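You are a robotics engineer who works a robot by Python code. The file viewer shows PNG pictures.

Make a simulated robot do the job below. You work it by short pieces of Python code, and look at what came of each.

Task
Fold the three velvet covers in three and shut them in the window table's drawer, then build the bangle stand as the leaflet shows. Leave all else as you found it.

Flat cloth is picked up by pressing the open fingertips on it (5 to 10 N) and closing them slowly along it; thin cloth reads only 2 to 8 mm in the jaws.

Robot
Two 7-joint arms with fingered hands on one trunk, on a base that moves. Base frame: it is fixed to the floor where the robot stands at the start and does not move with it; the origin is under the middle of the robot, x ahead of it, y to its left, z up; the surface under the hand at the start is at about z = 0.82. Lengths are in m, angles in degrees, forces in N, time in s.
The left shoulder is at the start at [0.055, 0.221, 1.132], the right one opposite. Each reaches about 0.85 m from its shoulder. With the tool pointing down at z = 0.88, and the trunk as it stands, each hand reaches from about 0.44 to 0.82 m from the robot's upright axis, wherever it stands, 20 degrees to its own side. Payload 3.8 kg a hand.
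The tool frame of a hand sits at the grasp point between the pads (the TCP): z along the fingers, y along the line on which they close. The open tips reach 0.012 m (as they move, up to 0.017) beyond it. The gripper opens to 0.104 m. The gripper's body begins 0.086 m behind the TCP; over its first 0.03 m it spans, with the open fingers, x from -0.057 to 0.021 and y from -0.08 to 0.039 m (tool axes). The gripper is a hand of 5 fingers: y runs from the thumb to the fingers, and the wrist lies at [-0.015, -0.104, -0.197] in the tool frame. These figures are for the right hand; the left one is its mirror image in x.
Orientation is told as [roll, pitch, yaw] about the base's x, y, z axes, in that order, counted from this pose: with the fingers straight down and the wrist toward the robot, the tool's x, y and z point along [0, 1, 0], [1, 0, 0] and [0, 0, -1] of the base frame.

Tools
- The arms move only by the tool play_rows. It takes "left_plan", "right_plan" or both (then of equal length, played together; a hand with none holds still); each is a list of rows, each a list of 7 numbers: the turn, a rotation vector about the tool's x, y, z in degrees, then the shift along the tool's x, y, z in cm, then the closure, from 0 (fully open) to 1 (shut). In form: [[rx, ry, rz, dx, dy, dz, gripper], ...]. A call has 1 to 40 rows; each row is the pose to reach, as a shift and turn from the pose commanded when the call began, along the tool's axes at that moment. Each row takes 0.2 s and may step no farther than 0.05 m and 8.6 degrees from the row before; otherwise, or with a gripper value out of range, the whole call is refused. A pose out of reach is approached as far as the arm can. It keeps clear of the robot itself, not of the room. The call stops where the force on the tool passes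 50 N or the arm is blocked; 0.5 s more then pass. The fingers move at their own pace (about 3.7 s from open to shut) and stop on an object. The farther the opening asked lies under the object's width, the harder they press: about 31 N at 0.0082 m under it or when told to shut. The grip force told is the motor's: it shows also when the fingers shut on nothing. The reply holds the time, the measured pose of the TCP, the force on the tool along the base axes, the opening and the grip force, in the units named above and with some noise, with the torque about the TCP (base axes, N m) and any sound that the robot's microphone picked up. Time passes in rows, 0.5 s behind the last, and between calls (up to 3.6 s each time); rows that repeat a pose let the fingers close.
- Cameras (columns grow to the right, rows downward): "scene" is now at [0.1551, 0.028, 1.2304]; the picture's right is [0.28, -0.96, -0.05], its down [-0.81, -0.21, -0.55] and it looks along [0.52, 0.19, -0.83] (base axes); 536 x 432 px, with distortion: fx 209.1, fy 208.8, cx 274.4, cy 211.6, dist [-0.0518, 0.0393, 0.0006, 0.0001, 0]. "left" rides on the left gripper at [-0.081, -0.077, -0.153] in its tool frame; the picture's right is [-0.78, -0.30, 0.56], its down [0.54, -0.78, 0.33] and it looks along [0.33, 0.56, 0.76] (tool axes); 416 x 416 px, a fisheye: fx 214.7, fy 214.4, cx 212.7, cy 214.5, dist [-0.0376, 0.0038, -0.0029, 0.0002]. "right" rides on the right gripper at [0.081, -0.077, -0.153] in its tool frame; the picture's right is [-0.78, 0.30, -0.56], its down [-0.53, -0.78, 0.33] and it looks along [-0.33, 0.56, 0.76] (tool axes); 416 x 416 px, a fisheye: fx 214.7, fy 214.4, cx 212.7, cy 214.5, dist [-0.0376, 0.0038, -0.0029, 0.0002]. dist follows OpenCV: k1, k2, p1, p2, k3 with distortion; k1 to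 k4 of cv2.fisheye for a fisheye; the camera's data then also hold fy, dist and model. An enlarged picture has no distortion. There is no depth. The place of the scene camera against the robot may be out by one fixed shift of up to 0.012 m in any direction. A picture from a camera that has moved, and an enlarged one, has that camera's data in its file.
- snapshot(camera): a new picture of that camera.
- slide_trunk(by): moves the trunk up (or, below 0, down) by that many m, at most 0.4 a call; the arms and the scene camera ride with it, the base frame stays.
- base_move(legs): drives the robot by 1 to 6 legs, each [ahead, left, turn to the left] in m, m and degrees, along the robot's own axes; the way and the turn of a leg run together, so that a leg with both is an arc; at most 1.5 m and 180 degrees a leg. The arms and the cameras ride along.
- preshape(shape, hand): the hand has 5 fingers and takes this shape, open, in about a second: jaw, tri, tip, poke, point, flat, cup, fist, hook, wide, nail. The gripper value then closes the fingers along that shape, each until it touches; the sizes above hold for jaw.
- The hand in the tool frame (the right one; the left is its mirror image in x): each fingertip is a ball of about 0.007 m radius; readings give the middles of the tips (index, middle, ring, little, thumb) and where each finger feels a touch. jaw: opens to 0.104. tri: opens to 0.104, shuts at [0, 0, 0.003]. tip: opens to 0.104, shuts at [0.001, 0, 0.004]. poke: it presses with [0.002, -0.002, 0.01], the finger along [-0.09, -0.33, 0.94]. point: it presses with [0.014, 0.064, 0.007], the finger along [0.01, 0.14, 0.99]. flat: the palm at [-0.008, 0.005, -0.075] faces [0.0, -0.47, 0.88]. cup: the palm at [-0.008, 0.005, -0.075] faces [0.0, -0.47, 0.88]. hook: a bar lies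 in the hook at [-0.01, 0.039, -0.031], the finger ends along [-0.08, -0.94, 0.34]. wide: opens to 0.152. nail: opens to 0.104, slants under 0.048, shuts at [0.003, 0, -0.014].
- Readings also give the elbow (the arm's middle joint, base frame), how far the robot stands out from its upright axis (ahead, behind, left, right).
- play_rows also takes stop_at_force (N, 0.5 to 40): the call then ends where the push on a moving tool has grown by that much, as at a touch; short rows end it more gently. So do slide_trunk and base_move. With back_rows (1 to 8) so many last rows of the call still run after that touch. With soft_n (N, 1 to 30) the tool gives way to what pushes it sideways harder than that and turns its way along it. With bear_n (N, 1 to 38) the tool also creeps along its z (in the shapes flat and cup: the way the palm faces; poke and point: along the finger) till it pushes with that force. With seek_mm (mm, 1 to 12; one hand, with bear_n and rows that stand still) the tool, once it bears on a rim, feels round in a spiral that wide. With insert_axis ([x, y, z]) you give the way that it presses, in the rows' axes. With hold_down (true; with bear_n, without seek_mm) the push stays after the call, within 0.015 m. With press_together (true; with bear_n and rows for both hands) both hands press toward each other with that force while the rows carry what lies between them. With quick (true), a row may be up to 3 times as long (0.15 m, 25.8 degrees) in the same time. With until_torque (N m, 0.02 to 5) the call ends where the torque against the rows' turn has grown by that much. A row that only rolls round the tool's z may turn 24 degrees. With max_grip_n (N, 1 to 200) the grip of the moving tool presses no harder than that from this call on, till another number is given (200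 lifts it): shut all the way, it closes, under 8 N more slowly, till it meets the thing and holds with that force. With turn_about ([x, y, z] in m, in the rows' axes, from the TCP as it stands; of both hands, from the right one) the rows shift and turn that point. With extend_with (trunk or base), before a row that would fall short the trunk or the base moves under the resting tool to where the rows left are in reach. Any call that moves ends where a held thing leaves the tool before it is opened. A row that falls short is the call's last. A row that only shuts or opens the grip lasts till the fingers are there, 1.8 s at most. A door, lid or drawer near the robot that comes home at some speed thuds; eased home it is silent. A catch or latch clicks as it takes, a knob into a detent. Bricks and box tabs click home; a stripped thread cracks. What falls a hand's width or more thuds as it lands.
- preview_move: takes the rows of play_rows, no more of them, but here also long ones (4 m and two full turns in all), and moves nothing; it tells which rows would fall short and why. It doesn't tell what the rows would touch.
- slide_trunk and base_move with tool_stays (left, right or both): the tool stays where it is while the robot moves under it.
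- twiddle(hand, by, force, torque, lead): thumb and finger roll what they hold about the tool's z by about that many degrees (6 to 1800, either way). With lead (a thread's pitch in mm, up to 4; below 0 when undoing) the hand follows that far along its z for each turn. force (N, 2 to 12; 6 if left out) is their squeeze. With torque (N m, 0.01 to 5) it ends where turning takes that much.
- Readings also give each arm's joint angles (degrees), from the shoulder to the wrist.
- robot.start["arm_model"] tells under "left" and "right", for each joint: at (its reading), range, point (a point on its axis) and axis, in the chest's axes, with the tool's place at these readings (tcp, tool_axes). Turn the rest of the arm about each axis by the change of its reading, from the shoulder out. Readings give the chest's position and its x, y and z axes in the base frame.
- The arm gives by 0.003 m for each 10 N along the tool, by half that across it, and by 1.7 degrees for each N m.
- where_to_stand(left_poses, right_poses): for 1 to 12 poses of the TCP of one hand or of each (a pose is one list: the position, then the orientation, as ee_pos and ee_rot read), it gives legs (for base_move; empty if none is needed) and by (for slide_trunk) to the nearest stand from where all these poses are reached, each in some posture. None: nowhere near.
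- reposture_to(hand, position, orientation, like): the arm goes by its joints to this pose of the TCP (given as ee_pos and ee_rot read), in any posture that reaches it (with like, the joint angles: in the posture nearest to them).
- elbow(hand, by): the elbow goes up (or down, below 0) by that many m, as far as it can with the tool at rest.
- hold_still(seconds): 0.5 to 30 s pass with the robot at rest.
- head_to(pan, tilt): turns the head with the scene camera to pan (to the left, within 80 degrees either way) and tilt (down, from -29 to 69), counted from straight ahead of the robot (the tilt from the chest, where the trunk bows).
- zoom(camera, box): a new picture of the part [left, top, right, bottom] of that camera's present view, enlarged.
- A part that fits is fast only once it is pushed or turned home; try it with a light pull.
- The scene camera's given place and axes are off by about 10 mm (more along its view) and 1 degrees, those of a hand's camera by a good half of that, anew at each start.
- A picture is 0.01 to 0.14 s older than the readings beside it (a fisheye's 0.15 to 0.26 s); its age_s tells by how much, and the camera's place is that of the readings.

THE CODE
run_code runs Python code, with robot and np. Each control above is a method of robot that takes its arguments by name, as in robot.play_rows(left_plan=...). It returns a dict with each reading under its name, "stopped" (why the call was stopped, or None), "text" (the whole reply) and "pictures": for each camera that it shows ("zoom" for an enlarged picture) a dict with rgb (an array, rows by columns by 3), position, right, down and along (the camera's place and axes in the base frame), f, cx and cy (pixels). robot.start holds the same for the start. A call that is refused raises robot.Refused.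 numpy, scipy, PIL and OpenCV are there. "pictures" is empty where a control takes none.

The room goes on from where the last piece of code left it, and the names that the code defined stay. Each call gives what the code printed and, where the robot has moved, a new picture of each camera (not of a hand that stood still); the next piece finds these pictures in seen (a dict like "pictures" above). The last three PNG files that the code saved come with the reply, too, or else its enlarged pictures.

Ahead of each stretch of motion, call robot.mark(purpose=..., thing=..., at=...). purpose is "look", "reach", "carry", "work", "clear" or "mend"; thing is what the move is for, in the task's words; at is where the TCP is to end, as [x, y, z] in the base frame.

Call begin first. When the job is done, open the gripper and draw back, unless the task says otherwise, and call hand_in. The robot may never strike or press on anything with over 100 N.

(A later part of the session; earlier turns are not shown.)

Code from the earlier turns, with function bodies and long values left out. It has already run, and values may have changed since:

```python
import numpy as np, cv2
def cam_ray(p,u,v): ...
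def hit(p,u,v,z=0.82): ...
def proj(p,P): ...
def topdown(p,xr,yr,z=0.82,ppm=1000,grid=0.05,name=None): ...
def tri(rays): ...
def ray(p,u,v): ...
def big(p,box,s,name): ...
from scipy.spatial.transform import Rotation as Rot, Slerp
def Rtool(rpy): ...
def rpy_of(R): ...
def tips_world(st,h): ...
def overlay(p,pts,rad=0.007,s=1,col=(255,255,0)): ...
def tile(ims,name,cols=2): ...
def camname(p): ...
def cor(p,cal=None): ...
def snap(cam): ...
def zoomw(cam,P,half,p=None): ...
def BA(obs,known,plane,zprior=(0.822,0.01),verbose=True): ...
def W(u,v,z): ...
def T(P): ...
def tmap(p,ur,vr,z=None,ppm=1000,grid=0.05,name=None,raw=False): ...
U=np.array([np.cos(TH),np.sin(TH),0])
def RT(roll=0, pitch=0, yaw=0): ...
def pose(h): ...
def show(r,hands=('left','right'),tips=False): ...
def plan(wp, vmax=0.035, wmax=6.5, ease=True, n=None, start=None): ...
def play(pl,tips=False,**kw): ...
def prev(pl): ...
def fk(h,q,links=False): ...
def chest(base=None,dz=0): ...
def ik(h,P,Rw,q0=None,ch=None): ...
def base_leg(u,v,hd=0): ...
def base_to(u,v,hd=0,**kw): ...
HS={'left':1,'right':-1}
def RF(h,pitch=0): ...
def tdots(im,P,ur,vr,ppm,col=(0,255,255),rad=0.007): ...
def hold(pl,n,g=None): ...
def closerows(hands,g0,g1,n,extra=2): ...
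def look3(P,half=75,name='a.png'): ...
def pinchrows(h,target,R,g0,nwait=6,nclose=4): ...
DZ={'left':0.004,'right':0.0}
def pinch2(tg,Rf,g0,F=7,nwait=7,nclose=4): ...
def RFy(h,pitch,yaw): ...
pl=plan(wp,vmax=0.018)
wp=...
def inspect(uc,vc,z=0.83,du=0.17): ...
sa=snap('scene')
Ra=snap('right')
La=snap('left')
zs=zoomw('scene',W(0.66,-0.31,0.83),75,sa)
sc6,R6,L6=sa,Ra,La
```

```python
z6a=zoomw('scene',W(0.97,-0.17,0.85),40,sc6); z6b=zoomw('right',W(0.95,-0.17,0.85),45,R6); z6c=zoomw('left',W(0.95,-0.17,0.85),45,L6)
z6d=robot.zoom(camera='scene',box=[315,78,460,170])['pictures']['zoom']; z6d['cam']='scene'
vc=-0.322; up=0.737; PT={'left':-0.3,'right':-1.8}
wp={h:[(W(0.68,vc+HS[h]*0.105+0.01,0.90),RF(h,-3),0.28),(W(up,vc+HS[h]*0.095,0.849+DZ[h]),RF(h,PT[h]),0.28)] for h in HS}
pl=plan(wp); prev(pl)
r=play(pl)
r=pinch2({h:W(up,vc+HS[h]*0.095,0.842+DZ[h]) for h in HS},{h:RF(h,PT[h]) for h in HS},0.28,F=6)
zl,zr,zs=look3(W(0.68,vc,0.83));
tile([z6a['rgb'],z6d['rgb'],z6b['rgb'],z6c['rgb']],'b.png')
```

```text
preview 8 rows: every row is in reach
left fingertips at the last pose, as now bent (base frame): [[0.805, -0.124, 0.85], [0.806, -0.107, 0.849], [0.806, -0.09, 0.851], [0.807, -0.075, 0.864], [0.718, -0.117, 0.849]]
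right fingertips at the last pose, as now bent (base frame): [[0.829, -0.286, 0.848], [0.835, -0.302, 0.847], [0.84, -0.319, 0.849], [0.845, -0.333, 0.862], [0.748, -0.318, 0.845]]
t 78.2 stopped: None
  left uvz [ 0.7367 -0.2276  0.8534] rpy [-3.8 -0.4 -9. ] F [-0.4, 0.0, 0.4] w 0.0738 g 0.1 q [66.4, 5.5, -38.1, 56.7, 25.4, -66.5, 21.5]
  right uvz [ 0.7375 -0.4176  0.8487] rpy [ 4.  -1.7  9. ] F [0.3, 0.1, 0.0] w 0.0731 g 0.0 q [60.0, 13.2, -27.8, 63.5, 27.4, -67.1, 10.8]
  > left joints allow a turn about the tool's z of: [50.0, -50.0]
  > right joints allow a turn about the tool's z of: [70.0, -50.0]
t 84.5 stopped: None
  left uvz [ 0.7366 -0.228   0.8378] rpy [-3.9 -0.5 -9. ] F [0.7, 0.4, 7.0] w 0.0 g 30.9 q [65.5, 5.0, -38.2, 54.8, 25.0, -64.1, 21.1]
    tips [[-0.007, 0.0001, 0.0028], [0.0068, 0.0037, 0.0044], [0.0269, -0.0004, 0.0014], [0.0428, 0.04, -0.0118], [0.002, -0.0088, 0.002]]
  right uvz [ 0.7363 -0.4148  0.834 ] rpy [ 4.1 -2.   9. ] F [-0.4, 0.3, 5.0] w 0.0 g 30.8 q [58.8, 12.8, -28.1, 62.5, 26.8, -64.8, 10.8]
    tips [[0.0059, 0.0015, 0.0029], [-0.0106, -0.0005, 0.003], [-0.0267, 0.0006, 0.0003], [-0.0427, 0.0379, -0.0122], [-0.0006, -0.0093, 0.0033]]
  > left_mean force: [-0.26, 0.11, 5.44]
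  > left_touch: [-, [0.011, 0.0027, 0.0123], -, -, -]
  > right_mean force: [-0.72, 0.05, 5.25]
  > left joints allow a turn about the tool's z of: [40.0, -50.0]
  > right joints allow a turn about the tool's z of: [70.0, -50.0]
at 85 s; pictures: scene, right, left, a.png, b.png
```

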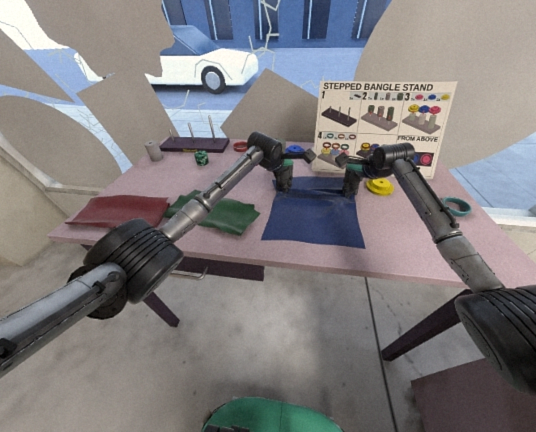

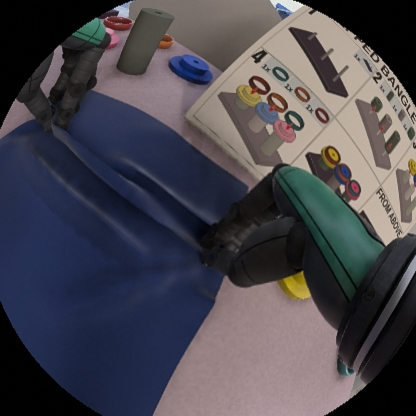

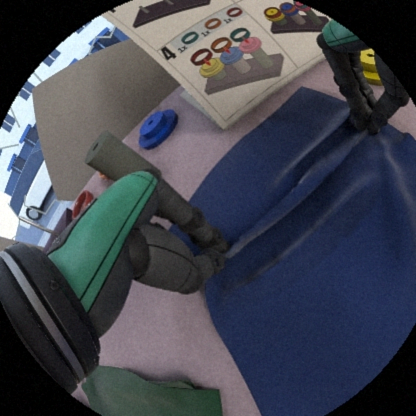

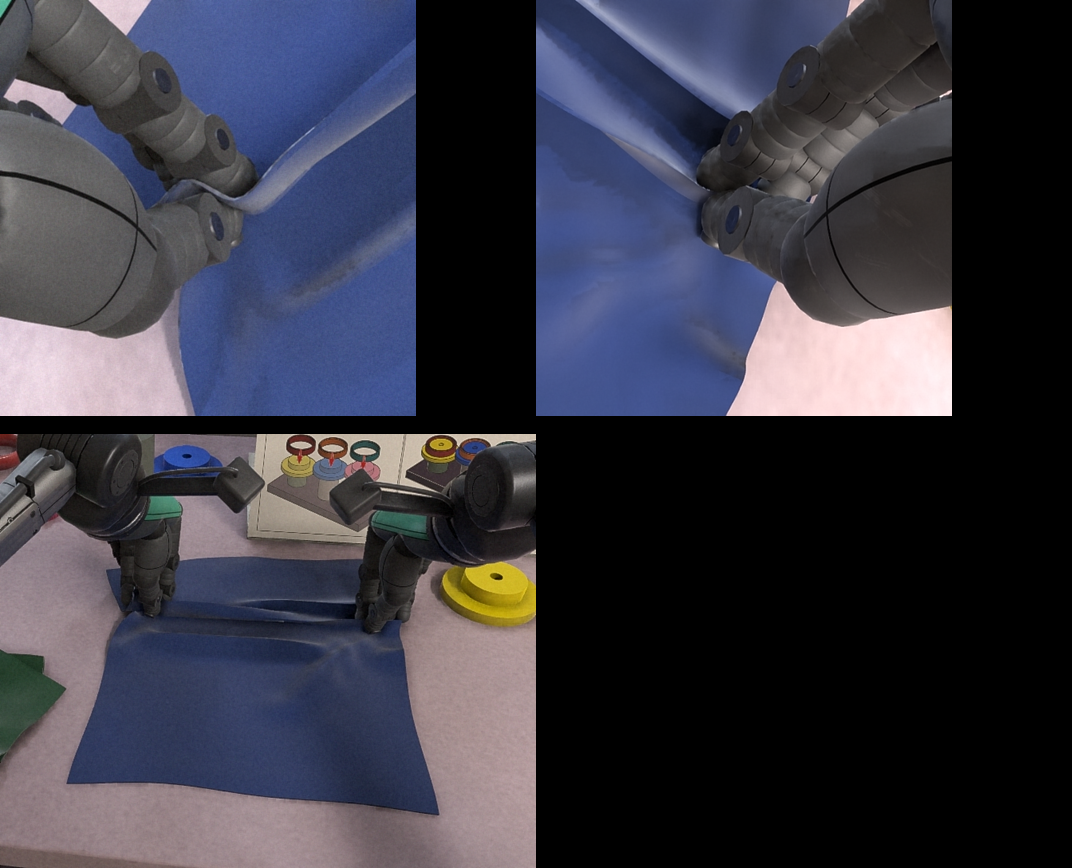

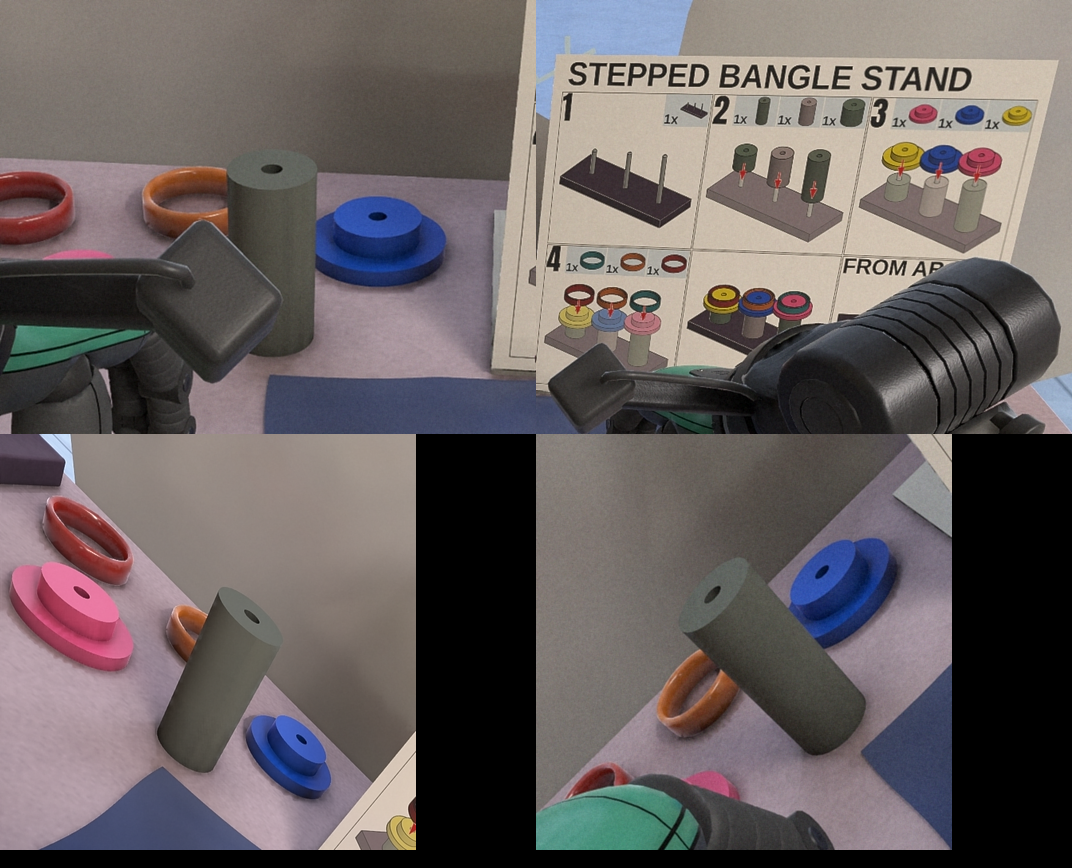

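```python
zo=zoomw('left',pose('right')[0],25); zo2=zoomw('right',pose('left')[0],25); zo3=zoomw('scene',pose('right')[0],20); zo4=zoomw('right',pose('right')[0],30)
def bright(im,g=0.6): return (255*(im/255.)**g).astype(np.uint8)
tile([bright(z['rgb']) for z in (zo,zo2,zo3,zo4)],'b.png')
tmap(zs,(0.45,0.92),(-0.52,-0.12),ppm=1300,name='a.png');
```

```text
at 85 s; pictures: b.png, a.png
```

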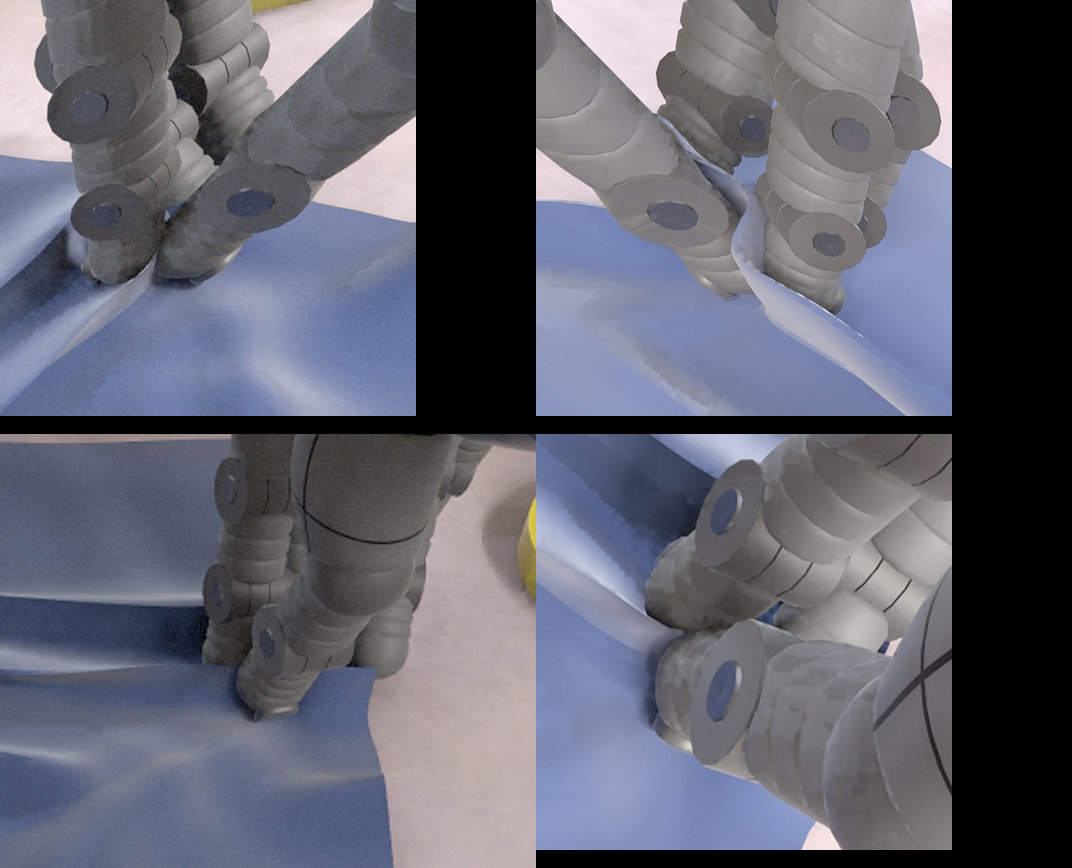

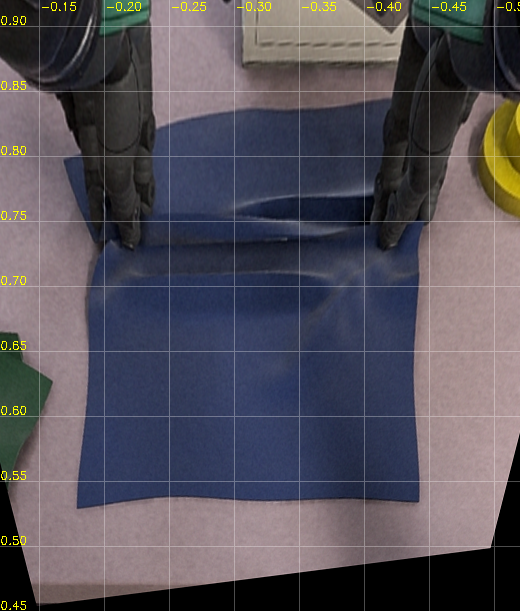

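```python
robot.mark(purpose='work',thing='blue velvet cover',at=W(0.56,-0.415,0.846).tolist())
wp={'left':[(W(0.733,-0.228,0.856),RF('left',-2),1.0)],
    'right':[(W(0.733,-0.415,0.860),RF('right',-2),1.0)]}
r=play(plan(wp,vmax=0.015),tips=True)
zl,zr,zs=look3(W(0.70,vc,0.83),60);
```

```text
t 86.0 stopped: None
  left uvz [ 0.7334 -0.2276  0.8508] rpy [-4.3 -1.6 -9. ] F [0.4, -1.0, -0.2] w 0.0 g 31.0 q [64.4, 6.5, -37.8, 59.8, 24.5, -66.0, 22.3]
    tips [[-0.007, 0.0001, 0.0028], [0.0068, 0.0037, 0.0044], [0.0269, -0.0004, 0.0014], [0.0428, 0.04, -0.0118], [0.002, -0.0088, 0.002]]
  right uvz [ 0.734  -0.4155  0.8554] rpy [ 4.  -1.7  8.9] F [0.1, 1.6, -0.3] w 0.0 g 30.9 q [59.6, 13.5, -27.6, 65.6, 27.1, -68.5, 11.5]
    tips [[0.0074, 0.0019, 0.0035], [-0.0106, -0.0005, 0.003], [-0.0267, 0.0006, 0.0003], [-0.0424, 0.0377, -0.0119], [0.0004, -0.0087, 0.0034]]
  > left joints allow a turn about the tool's z of: [50.0, -60.0]
  > right joints allow a turn about the tool's z of: [70.0, -50.0]
at 86 s; pictures: scene, right, left, a.png
```

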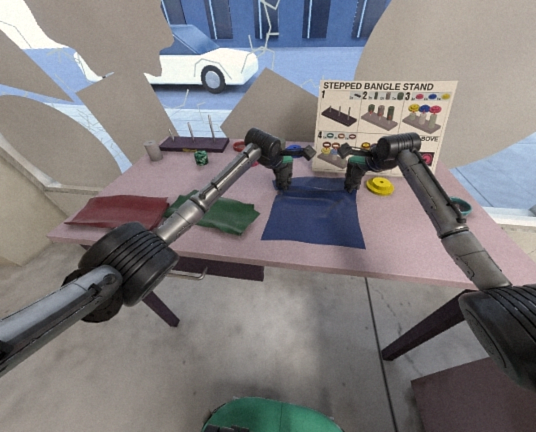

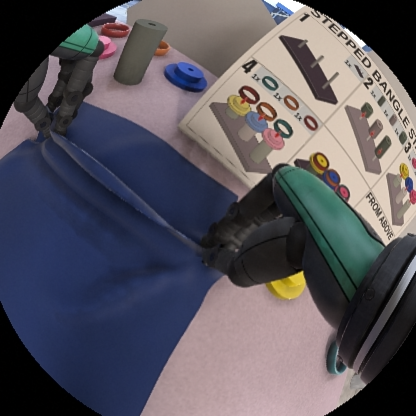

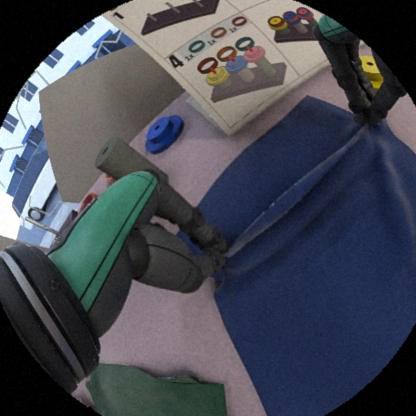

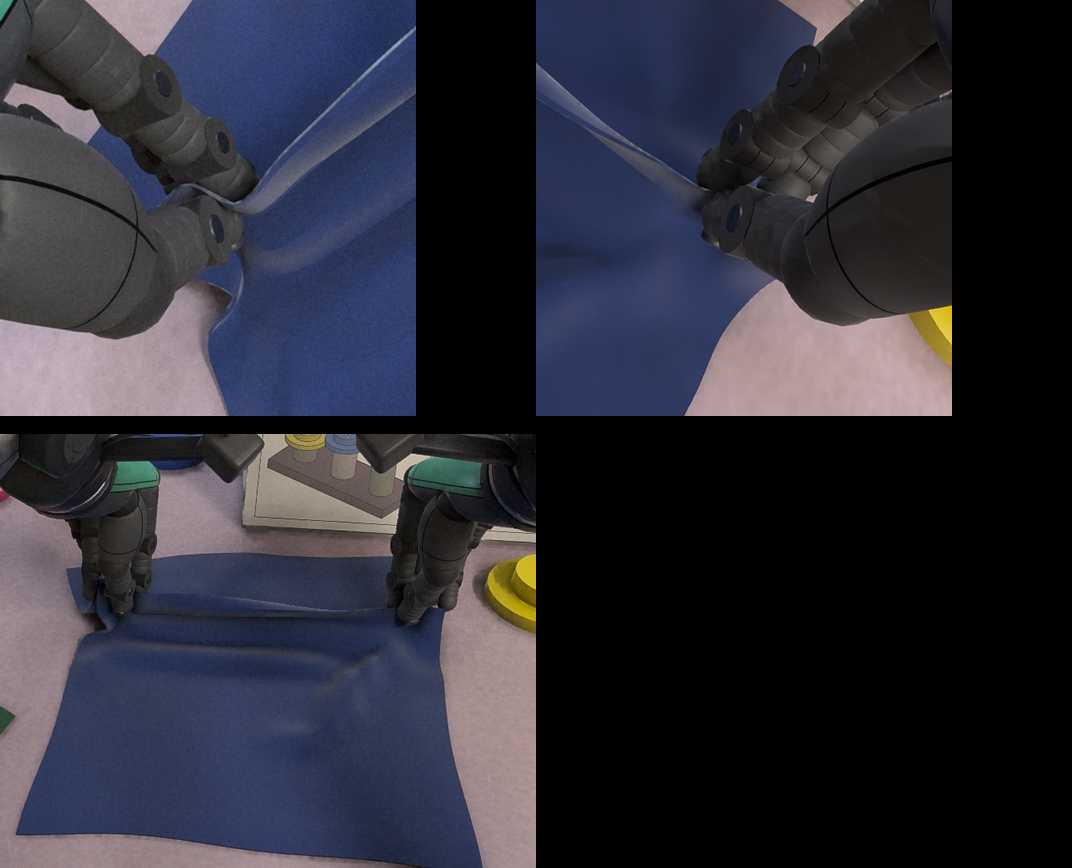

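```python
wp={'left':[(W(0.715,-0.229,0.885),RF('left',-4),1.0),(W(0.655,-0.228,0.925),RF('left',-10),1.0),(W(0.597,-0.227,0.893),RF('left',-16),1.0),(W(0.553,-0.226,0.851),RF('left',-20),1.0)],
    'right':[(W(0.715,-0.413,0.890),RF('right',-4),1.0),(W(0.655,-0.412,0.934),RF('right',-10),1.0),(W(0.592,-0.411,0.897),RF('right',-16),1.0),(W(0.543,-0.410,0.847),RF('right',-20),1.0)]}
pl=plan(wp,vmax=0.019); prev(pl)
r=play(pl)
zl,zr,zs=look3(W(0.58,vc,0.83),70)
```

```text
preview 16 rows: every row is in reach
left fingertips at the last pose, as now bent (base frame): [[0.581, -0.15, 0.848], [0.585, -0.136, 0.848], [0.58, -0.116, 0.849], [0.614, -0.1, 0.875], [0.573, -0.14, 0.846]]
right fingertips at the last pose, as now bent (base frame): [[0.597, -0.32, 0.843], [0.6, -0.337, 0.843], [0.605, -0.353, 0.846], [0.639, -0.358, 0.87], [0.59, -0.329, 0.841]]
t 90.0 stopped: None
  left uvz [ 0.5529 -0.2262  0.8506] rpy [ -3.8 -19.9  -9. ] F [-0.1, 0.0, -0.2] w 0.0 g 31.0 q [32.9, 29.6, -45.4, 120.4, -0.4, -70.9, 47.0]
  right uvz [ 0.5428 -0.4106  0.8468] rpy [  4.  -19.8   9.1] F [-0.2, 0.5, 0.6] w 0.0 g 31.1 q [14.8, 31.7, -23.1, 126.6, 7.6, -63.6, 30.5]
  > left joints allow a turn about the tool's z of: [240.0, -90.0]
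  > right joints allow a turn about the tool's z of: [90.0, -230.0]
at 90 s; pictures: scene, right, left, a.png
```

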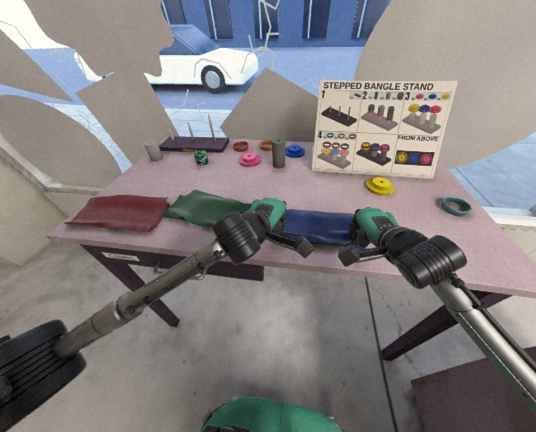

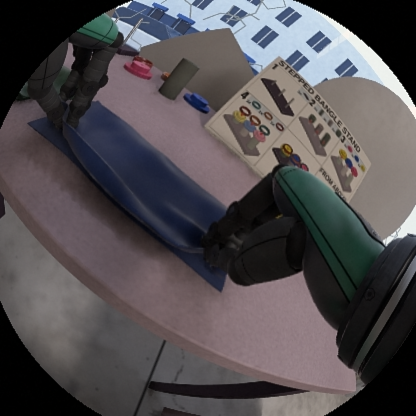

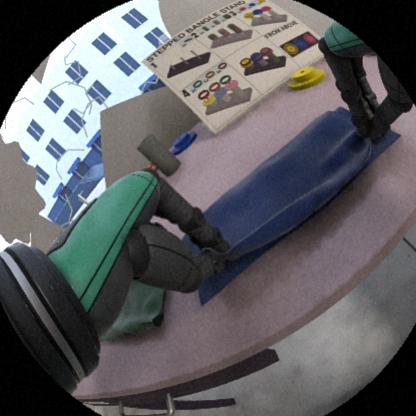

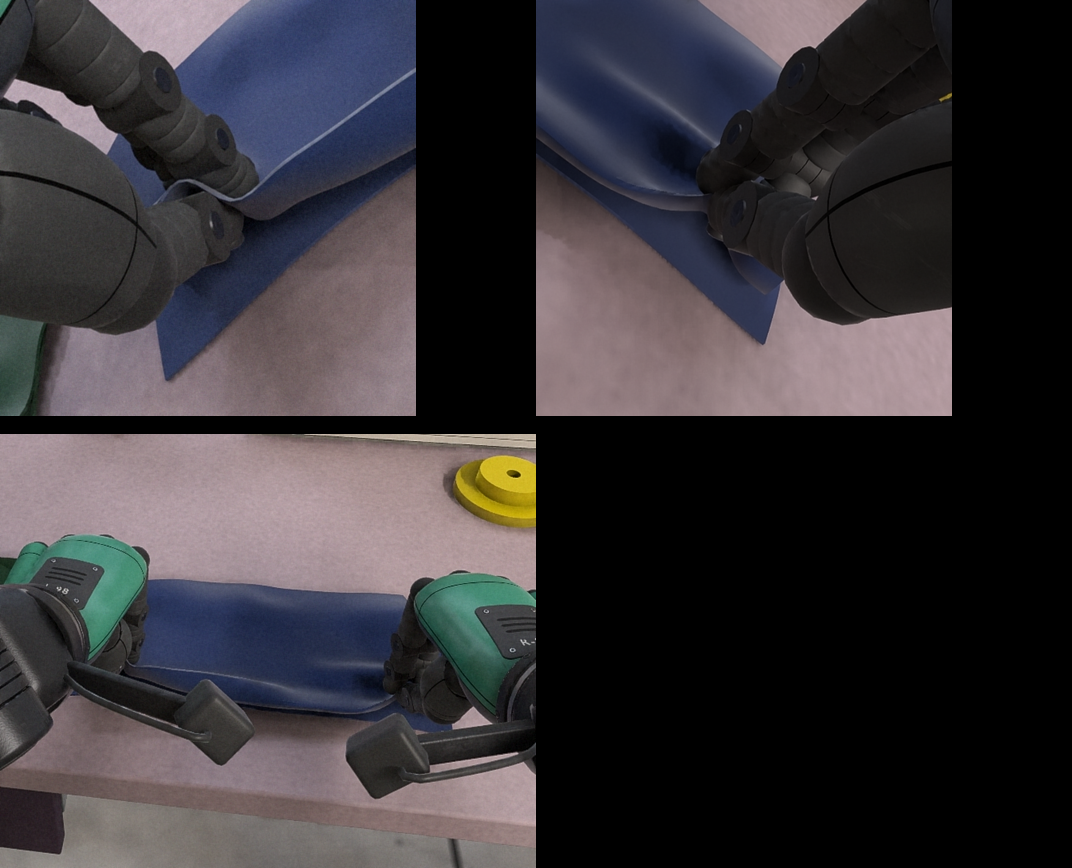

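```python
sc7=snap('scene')
z7a=zoomw('scene',W(0.97,0.24,0.85),45,sc7); z7b=zoomw('scene',W(0.97,-0.11,0.85),45,sc7); z7c=zoomw('scene',W(0.76,-0.62,0.83),65,sc7)
robot.mark(purpose='clear',thing='blue velvet cover',at=W(0.54,-0.41,0.925).tolist())
wp={'left':[(W(0.548,-0.226,0.856),RF('left',-18),0.72),(W(0.540,-0.225,0.886),RF('left',-14),0.52),(W(0.54,-0.215,0.929),RF('left',-10),0.30)],
    'right':[(W(0.538,-0.410,0.852),RF('right',-18),0.72),(W(0.534,-0.411,0.882),RF('right',-14),0.52),(W(0.54,-0.420,0.925),RF('right',-10),0.30)]}
r=play(plan(wp,vmax=0.02,n=13))
inspect(0.59,-0.315);
tile([z7a['rgb'],z7b['rgb'],z7c['rgb']],'c.png')
```

```text
t 93.2 stopped: None
  left uvz [ 0.5397 -0.2148  0.9289] rpy [ -4.3 -10.5  -9. ] F [-0.1, 0.0, -0.4] w 0.0745 g 0.1 q [42.7, 26.2, -37.5, 124.1, 17.4, -90.4, 40.6]
  right uvz [ 0.5395 -0.4198  0.9244] rpy [  3.9 -10.3   9.3] F [0.0, 0.2, -0.1] w 0.0738 g 0.1 q [30.7, 30.7, -19.9, 127.8, 23.9, -87.0, 27.8]
  > left joints allow a turn about the tool's z of: [220.0, -40.0]
  > right joints allow a turn about the tool's z of: [50.0, -220.0]
at 93 s; pictures: scene, right, left, a.png, b.png, c.png
```

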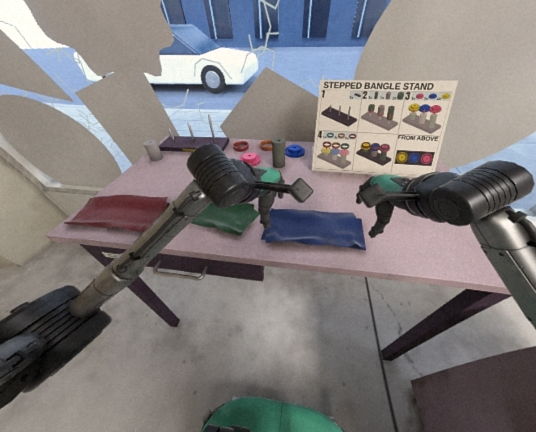

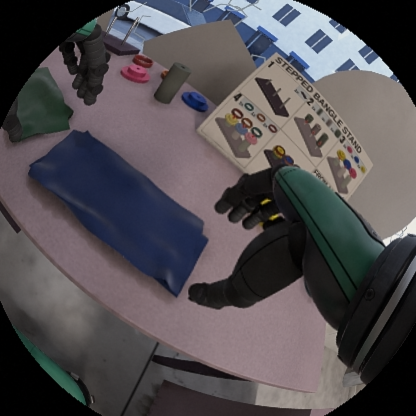

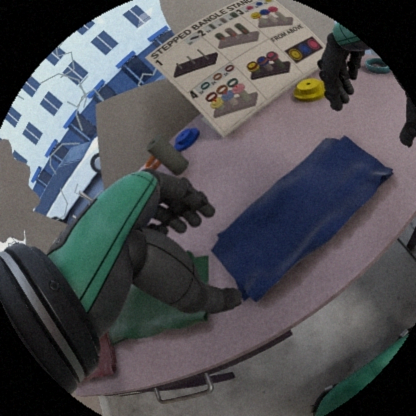

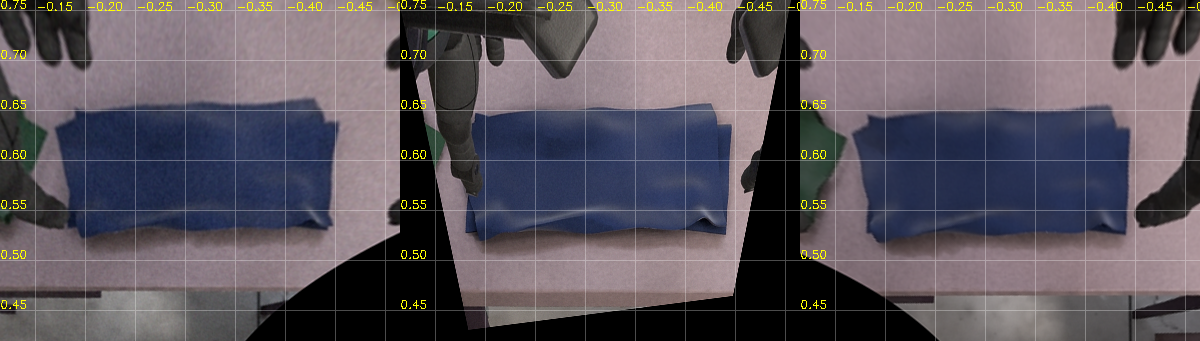

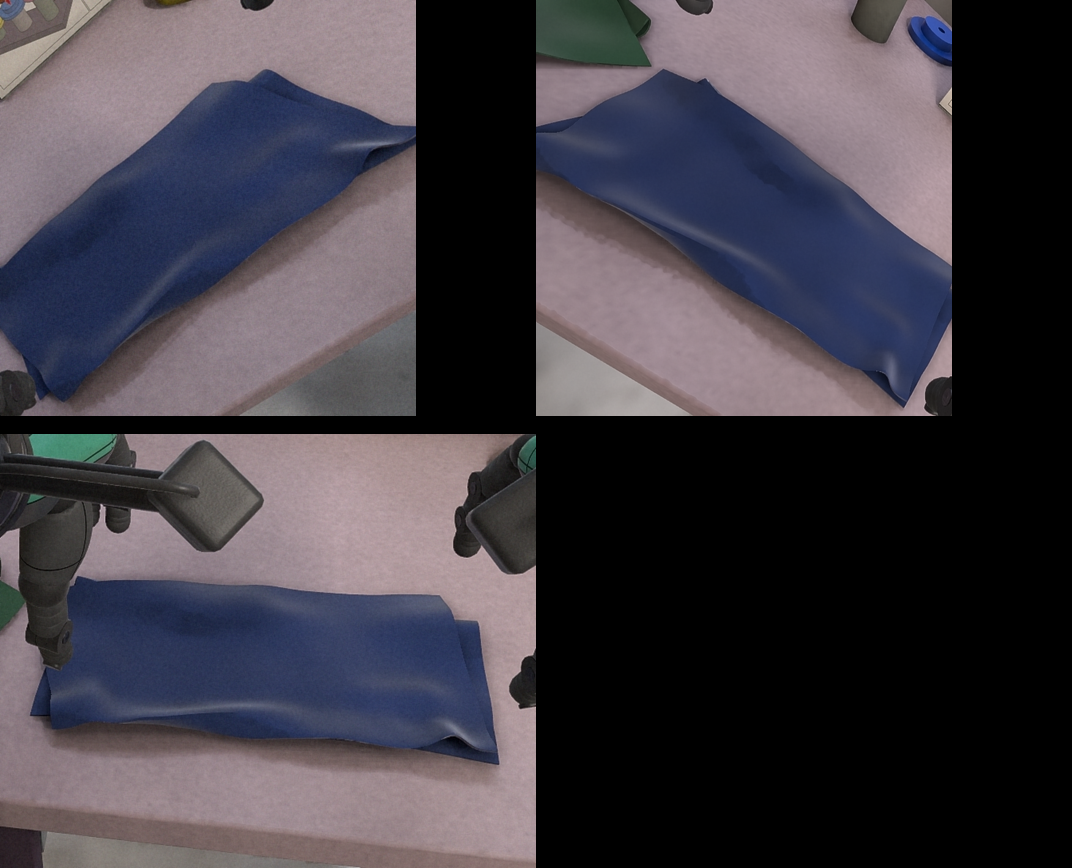

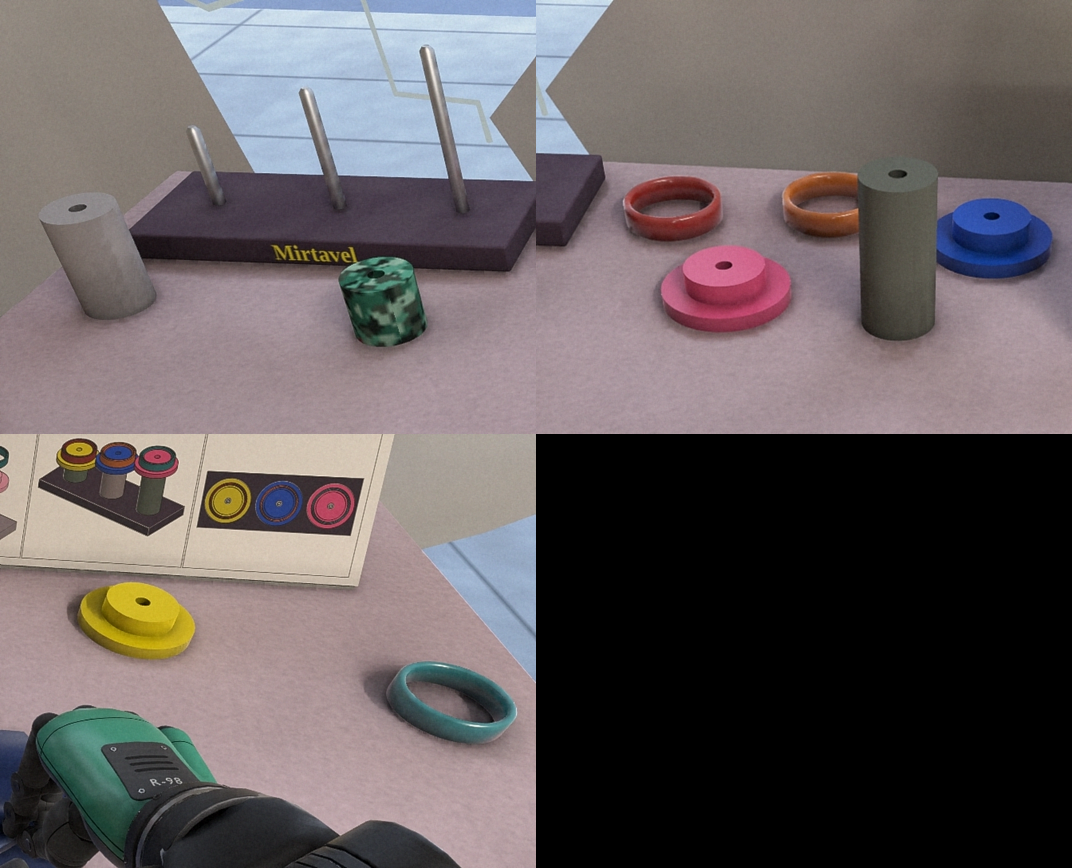

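```python
for ub,vb in [(-0.2,-0.24),(-0.15,-0.24)]:
  ch=chest((ub,vb,0))
  for pi in (-50,-65):
    q=None
    for u in (0.40,0.445,0.3,0.2,0.1):
        q,e,er,el=ik('left',W(u,0.036,0.749),RT(0,pi,0),q0=q,ch=ch); print(ub,pi,u,q.round(0),round(e,1),round(er,1),el)
ch=chest((-0.2,0.036,0))
for h in HS:
    for u,z,pi in [(0.55,0.835,3),(0.456,0.82,-42),(0.42,0.93,-20),(0.42,0.83,-10),(0.3,0.735,-10),(0.2,0.735,0)]:
        q,e,er,el=ik(h,W(u,0.036+HS[h]*0.095,z),RF(h,pi),ch=ch); print(h,u,z,pi,q.round(0),round(e,1),round(er,1),el)
```

```text
-0.2 -50 0.4 [ 3. 12.  1. 92. -5.  1. 17.] 0.0 0.0 [-0.1437  0.0435  0.8455]
-0.2 -50 0.445 [12. 12. -1. 83. -5.  1. 17.] 0.0 0.0 [-0.0981  0.0424  0.849 ]
-0.2 -50 0.3 [-17.  11.   5. 109.  -5.   4.  17.] 0.0 0.0 [-0.2407  0.0388  0.8614]
-0.2 -50 0.2 [-36.   8.   9. 119.  -5.  12.  16.] 0.0 0.0 [-0.327   0.0255  0.9073]
-0.2 -50 0.1 [-54.   2.  12. 124.  -9.  26.  19.] 0.0 0.0 [-0.3902 -0.0019  0.9737]
-0.2 -65 0.4 [ 5. 11. -0. 80.  7. 26.  4.] 0.0 0.0 [-0.1342  0.0354  0.8441]
-0.2 -65 0.445 [14. 11. -2. 70.  7. 27.  5.] 0.0 0.0 [-0.0873  0.0339  0.8492]
-0.2 -65 0.3 [-14.  10.   3.  97.   7.  28.   4.] 0.0 0.0 [-0.2295  0.0347  0.8568]
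-0.2 -65 0.2 [-32.   9.   5. 107.   7.  36.   4.] 0.0 0.0 [-0.3108  0.0313  0.8963]
-0.2 -65 0.1 [-48.   8.   7. 111.   7.  48.   5.] 0.0 0.0 [-0.3713  0.0255  0.9523]
-0.15 -50 0.4 [ -7.  12.   3. 101.  -5.   1.  17.] 0.0 0.0 [-0.143   0.0424  0.8495]
-0.15 -50 0.445 [ 2. 12.  1. 93. -5.  1. 17.] 0.0 0.0 [-0.0987  0.0435  0.8456]
-0.15 -50 0.3 [-26.  10.   7. 115.  -5.   7.  16.] 0.0 0.0 [-0.2359  0.0334  0.8809]
-0.15 -50 0.2 [-45.   6.  10. 122.  -4.  19.  16.] 0.0 0.0 [-0.3124  0.0171  0.9398]
-0.15 -50 0.1 [-60.  -8.  17. 124. -24.  37.  32.] 0.0 0.0 [-0.3538 -0.0537  1.0006]
-0.15 -65 0.4 [ 37.  56. -81.  89. -81. -68. 144.] 0.0 0.0 [-0.0015  0.2053  0.9674]
-0.15 -65 0.445 [ 41.  51. -80.  81. -80. -63. 146.] 0.0 0.0 [0.0203 0.1882 0.9588]
-0.15 -65 0.3 [ 29.  64. -86. 102. -84. -80. 141.] 0.0 0.0 [-0.0393  0.2305  0.988 ]
-0.15 -65 0.2 [ 20.  69. -91. 110. -91. -92. 139.] 0.0 0.0 [-0.0683  0.2424  1.0018]
-0.15 -65 0.1 [   4.   70.  -89.  111. -101. -102.  138.] 0.0 0.0 [-0.1056  0.2443  1.0037]
left 0.55 0.835 3 [ 77.  -0. -32.  27.  30. -57.   6.] 0.0 0.0 [0.137  0.2411 1.0484]
left 0.456 0.82 -42 [ 29.  23. -36.  94. -26. -32.  54.] 0.0 0.0 [-0.026   0.3536  0.8815]
left 0.42 0.93 -20 [ 47.  27. -36. 108.  16. -71.  34.] 0.0 0.0 [0.0388 0.375  0.9353]
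left 0.42 0.83 -10 [ 43.  25. -38.  97.  19. -66.  32.] 0.0 0.0 [0.0294 0.3635 0.9207]
left 0.3 0.735 -10 [ 22.  35. -42. 113.   4. -59.  46.] 0.0 0.0 [-0.0663  0.4078  0.8929]
left 0.2 0.735 0 [ 14.  42. -43. 128.   8. -70.  50.] 0.0 0.0 [-0.1015  0.4357  0.9035]
right 0.55 0.835 3 [ 77.  -2. -25.  27.  24. -58.   5.] 0.0 0.0 [ 0.1361 -0.1647  1.0464]
right 0.456 0.82 -42 [ 22.  11. -23.  94. -19. -27.  31.] 0.0 0.0 [-0.0508 -0.2296  0.8574]
right 0.42 0.93 -20 [ 42.  20. -29. 108.  13. -73.  27.] 0.0 0.0 [ 0.0302 -0.2736  0.9129]
right 0.42 0.83 -10 [ 39.  18. -30.  97.  15. -68.  25.] 0.0 0.0 [ 0.0184 -0.2637  0.9005]
right 0.3 0.735 -10 [ 14.  26. -32. 113.   2. -60.  34.] 0.0 0.0 [-0.0947 -0.299   0.866 ]
right 0.2 0.735 0 [  5.  32. -33. 128.   5. -72.  38.] 0.0 0.0 [-0.1375 -0.3259  0.8746]
at 93 s; pictures: none, as the robot has not moved
```

```python
robot.mark(purpose='reach',thing="window table's drawer",at=W(0.447,0.036,0.749).tolist())
base_to(-0.2,-0.24)
sa=snap('scene'); La=snap('left')
zh1=zoomw('scene',W(0.45,0.036,0.75),40,sa); zh2=zoomw('left',W(0.45,0.036,0.75),40,La)
hp=[W(0.4405,0.1019,0.749),W(0.4403,-0.031,0.749),W(0.4734,0.1063,0.749)]
tile([overlay(cor(zh1),hp,0.005),overlay(cor(zh2),hp,0.005)],'a.png')
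```

```text
t 95.6 stopped: None
  left uvz [ 0.3144 -0.1789  0.9289] rpy [ -4.2 -10.2  -8.9] F [0.0, -0.2, 0.1] w 0.0745 g 0.1 q [42.8, 26.1, -37.4, 123.9, 17.7, -90.7, 40.5]
  right uvz [ 0.3143 -0.3843  0.9241] rpy [  3.9 -10.3   9.4] F [-0.1, 0.1, -0.3] w 0.0742 g 0.0 q [30.7, 30.7, -19.9, 127.8, 23.9, -87.0, 27.8]
leg [-0.225  0.034  0.1  ] base uv [-0.1991 -0.2413] 0.0 stands [0.58, 0.39, 0.4, 0.44]
at 96 s; pictures: scene, right, left, a.png
```

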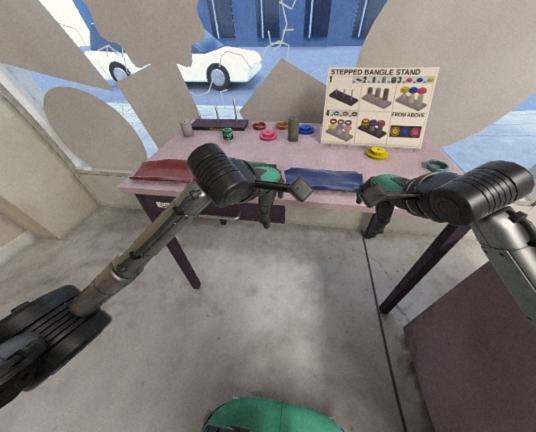

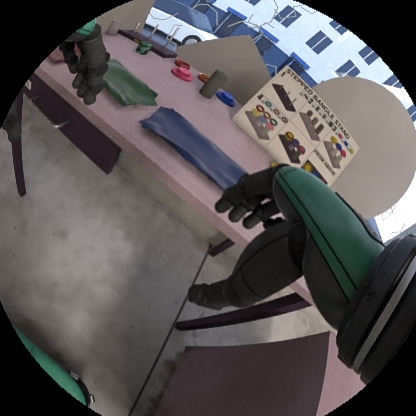

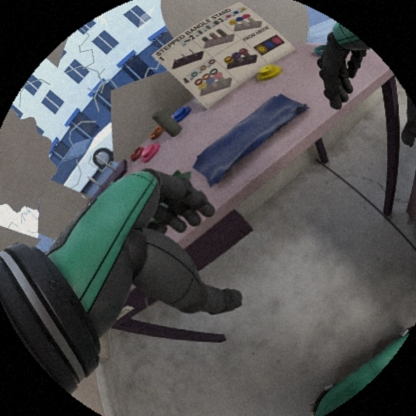

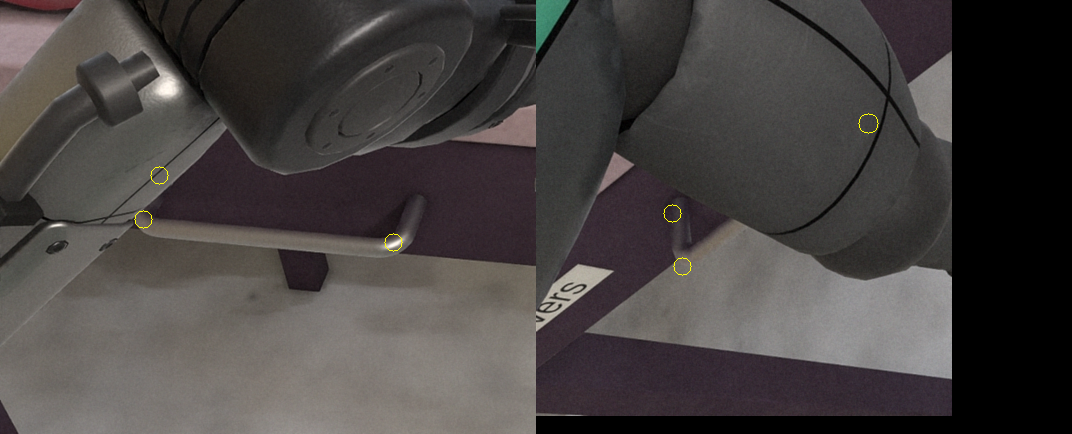

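```python
Rh=RT(0,-44,0); bar=W(0.4405,0.030,0.749); G=bar+0.007*Rh[:,2]
pre=G-0.04*Rh[:,2]
wp={'left':[(W(0.345,-0.04,0.85),RT(-2,-30,-4),0.55),(pre,Rh,0.74)]}
pl=plan(wp); prev(pl)
r=play(pl,tips=True)
La=snap('left'); zh2=zoomw('left',bar,55,La); zh1=zoomw('scene',bar,35); zh3=zoomw('right',bar,35)
hp=[W(0.4405,v,0.749) for v in (0.09,0.06,0.03,0.0,-0.02)]
tile([overlay(cor(z),hp,0.0045) for z in (zh1,zh2,zh3)],'a.png')
```

```text
preview 11 rows: every row is in reach
left fingertips at the last pose, as now bent (base frame): [[0.442, 0.09, 0.8], [0.44, 0.107, 0.8], [0.435, 0.123, 0.804], [0.425, 0.136, 0.814], [0.379, 0.087, 0.74]]
t 98.2 stopped: None
  left uvz [0.4175 0.0304 0.773 ] rpy [ -0.2 -44.   -0.1] F [-0.6, -0.8, -0.2] w 0.0259 g 0.0 q [9.0, 28.4, -13.0, 96.2, -31.4, -16.4, 60.3]
    tips [[-0.0065, 0.0205, 0.0039], [0.0108, 0.021, 0.004], [0.0276, 0.0212, 0.0005], [0.0413, 0.0237, -0.0128], [0.0002, -0.0207, 0.0031]]
  > left joints allow a turn about the tool's z of: [300.0, -50.0]
at 98 s; pictures: scene, left, a.png
```

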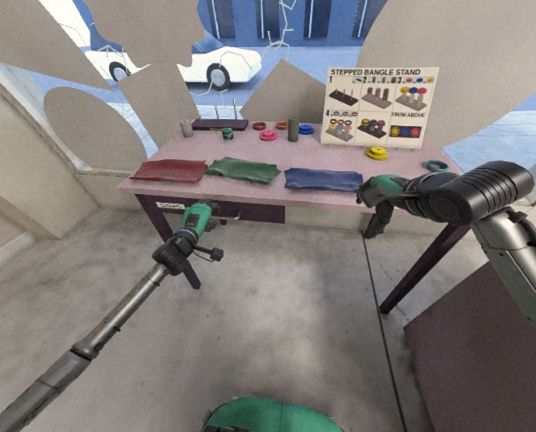

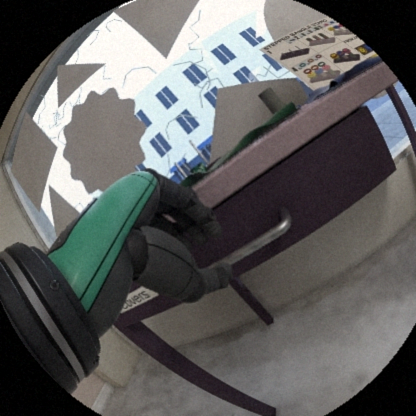

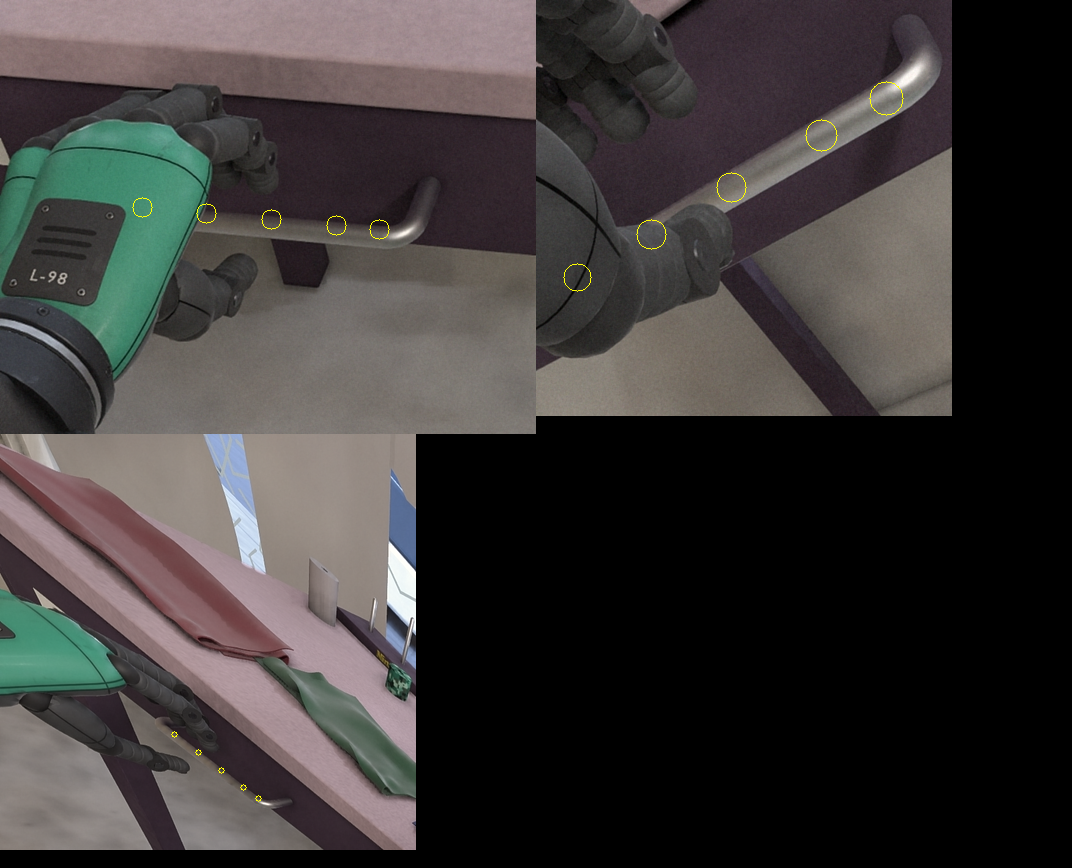

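```python
pl=plan({'left':[(G,Rh,0.74)]},n=4)
pl['left_plan']+=[pl['left_plan'][-1][:6]+[1.0]]*2
r=play(pl,tips=True,stop_at_force=10)
zh2=zoomw('left',bar,45); zh3=zoomw('right',bar,25)
tile([bright(zh2['rgb']),bright(zh3['rgb'])],'a.png')
```

```text
t 102.4 stopped: None
  left uvz [0.4467 0.0297 0.7416] rpy [  0.3 -44.   -0.6] F [1.3, -0.6, -1.2] w 0.0 g 31.5 q [14.5, 21.2, -11.3, 84.4, -36.8, -9.7, 58.9]
    tips [[-0.0062, 0.0028, 0.0032], [0.0101, 0.0013, 0.0011], [0.0284, 0.0021, -0.0003], [0.0443, 0.0073, -0.0125], [0.0001, -0.0057, 0.0011]]
  > left_mean force: [1.67, -0.69, -0.63]
  > left_touch: [[-0.005, 0.0019, -0.0027], [0.0075, 0.0002, -0.0032], [0.0294, 0.0029, -0.0064], [0.0427, 0.0037, -0.0109], [-0.0013, -0.0052, -0.0062]]
  > right_mean force: [0.01, 0.1, -0.06]
  > left joints allow a turn about the tool's z of: [300.0, -40.0]
at 102 s; pictures: scene, left, a.png
```

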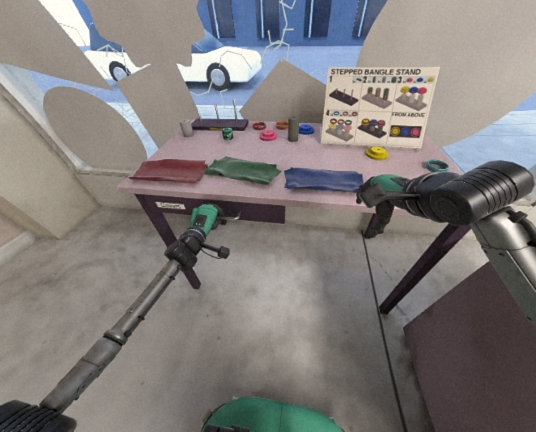

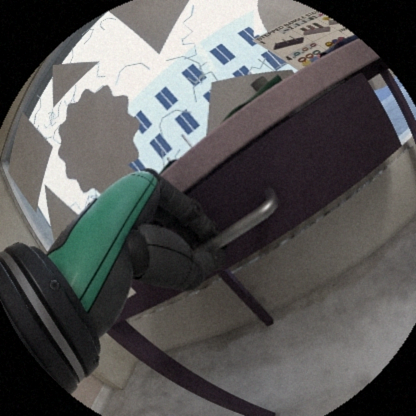

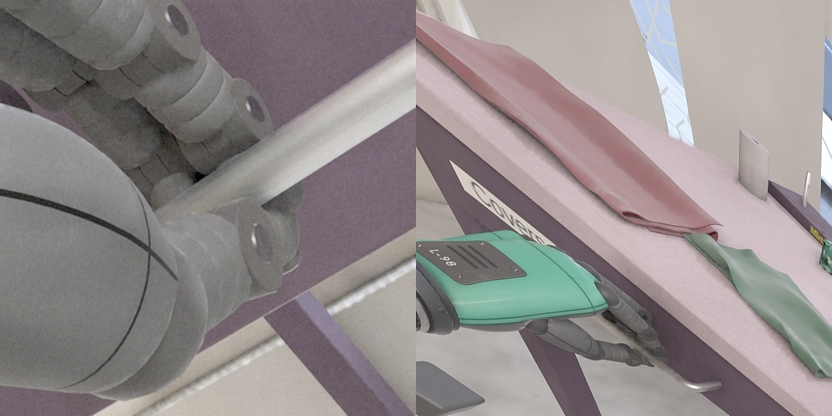

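```python
p0,Rg=pose('left')
pl=plan({'left':[(p0-0.20*U,Rg,1.0)]},vmax=0.017); prev(pl)
robot.mark(purpose='work',thing="window table's drawer",at=(p0-0.30*U).tolist())
r=play(pl,soft_n=6,tips=True)
zs=zoomw('scene',W(0.38,0.03,0.75),80); zr=zoomw('right',W(0.38,0.0,0.75),80)
tile([bright(zs['rgb']),bright(zr['rgb'])],'a.png')
```

```text
preview 14 rows: every row is in reach
left fingertips at the last pose, as now bent (base frame): [[0.243, 0.059, 0.744], [0.238, 0.074, 0.744], [0.236, 0.092, 0.745], [0.229, 0.107, 0.758], [0.236, 0.064, 0.739]]
t 105.6 stopped: None
  left uvz [0.2507 0.0299 0.7396] rpy [  0.4 -43.9  -0.6] F [11.8, 2.2, -6.3] w 0.0 g 31.4 q [-26.1, 12.6, 4.5, 117.2, -42.2, -2.2, 54.7]
    tips [[-0.0062, 0.0039, 0.0035], [0.0106, 0.0024, 0.0024], [0.0278, 0.003, 0.0008], [0.0428, 0.0092, -0.0108], [0.0001, -0.0057, 0.0011]]
  > left_touch: [[-0.0064, 0.0037, -0.0037], [0.0085, 0.0029, -0.0027], [0.0287, 0.0038, -0.006], [0.0432, 0.005, -0.0102], [-0.0003, -0.0027, -0.0055]]
  > left joints allow a turn about the tool's z of: [280.0, -20.0]
at 106 s; pictures: scene, left, a.png
```

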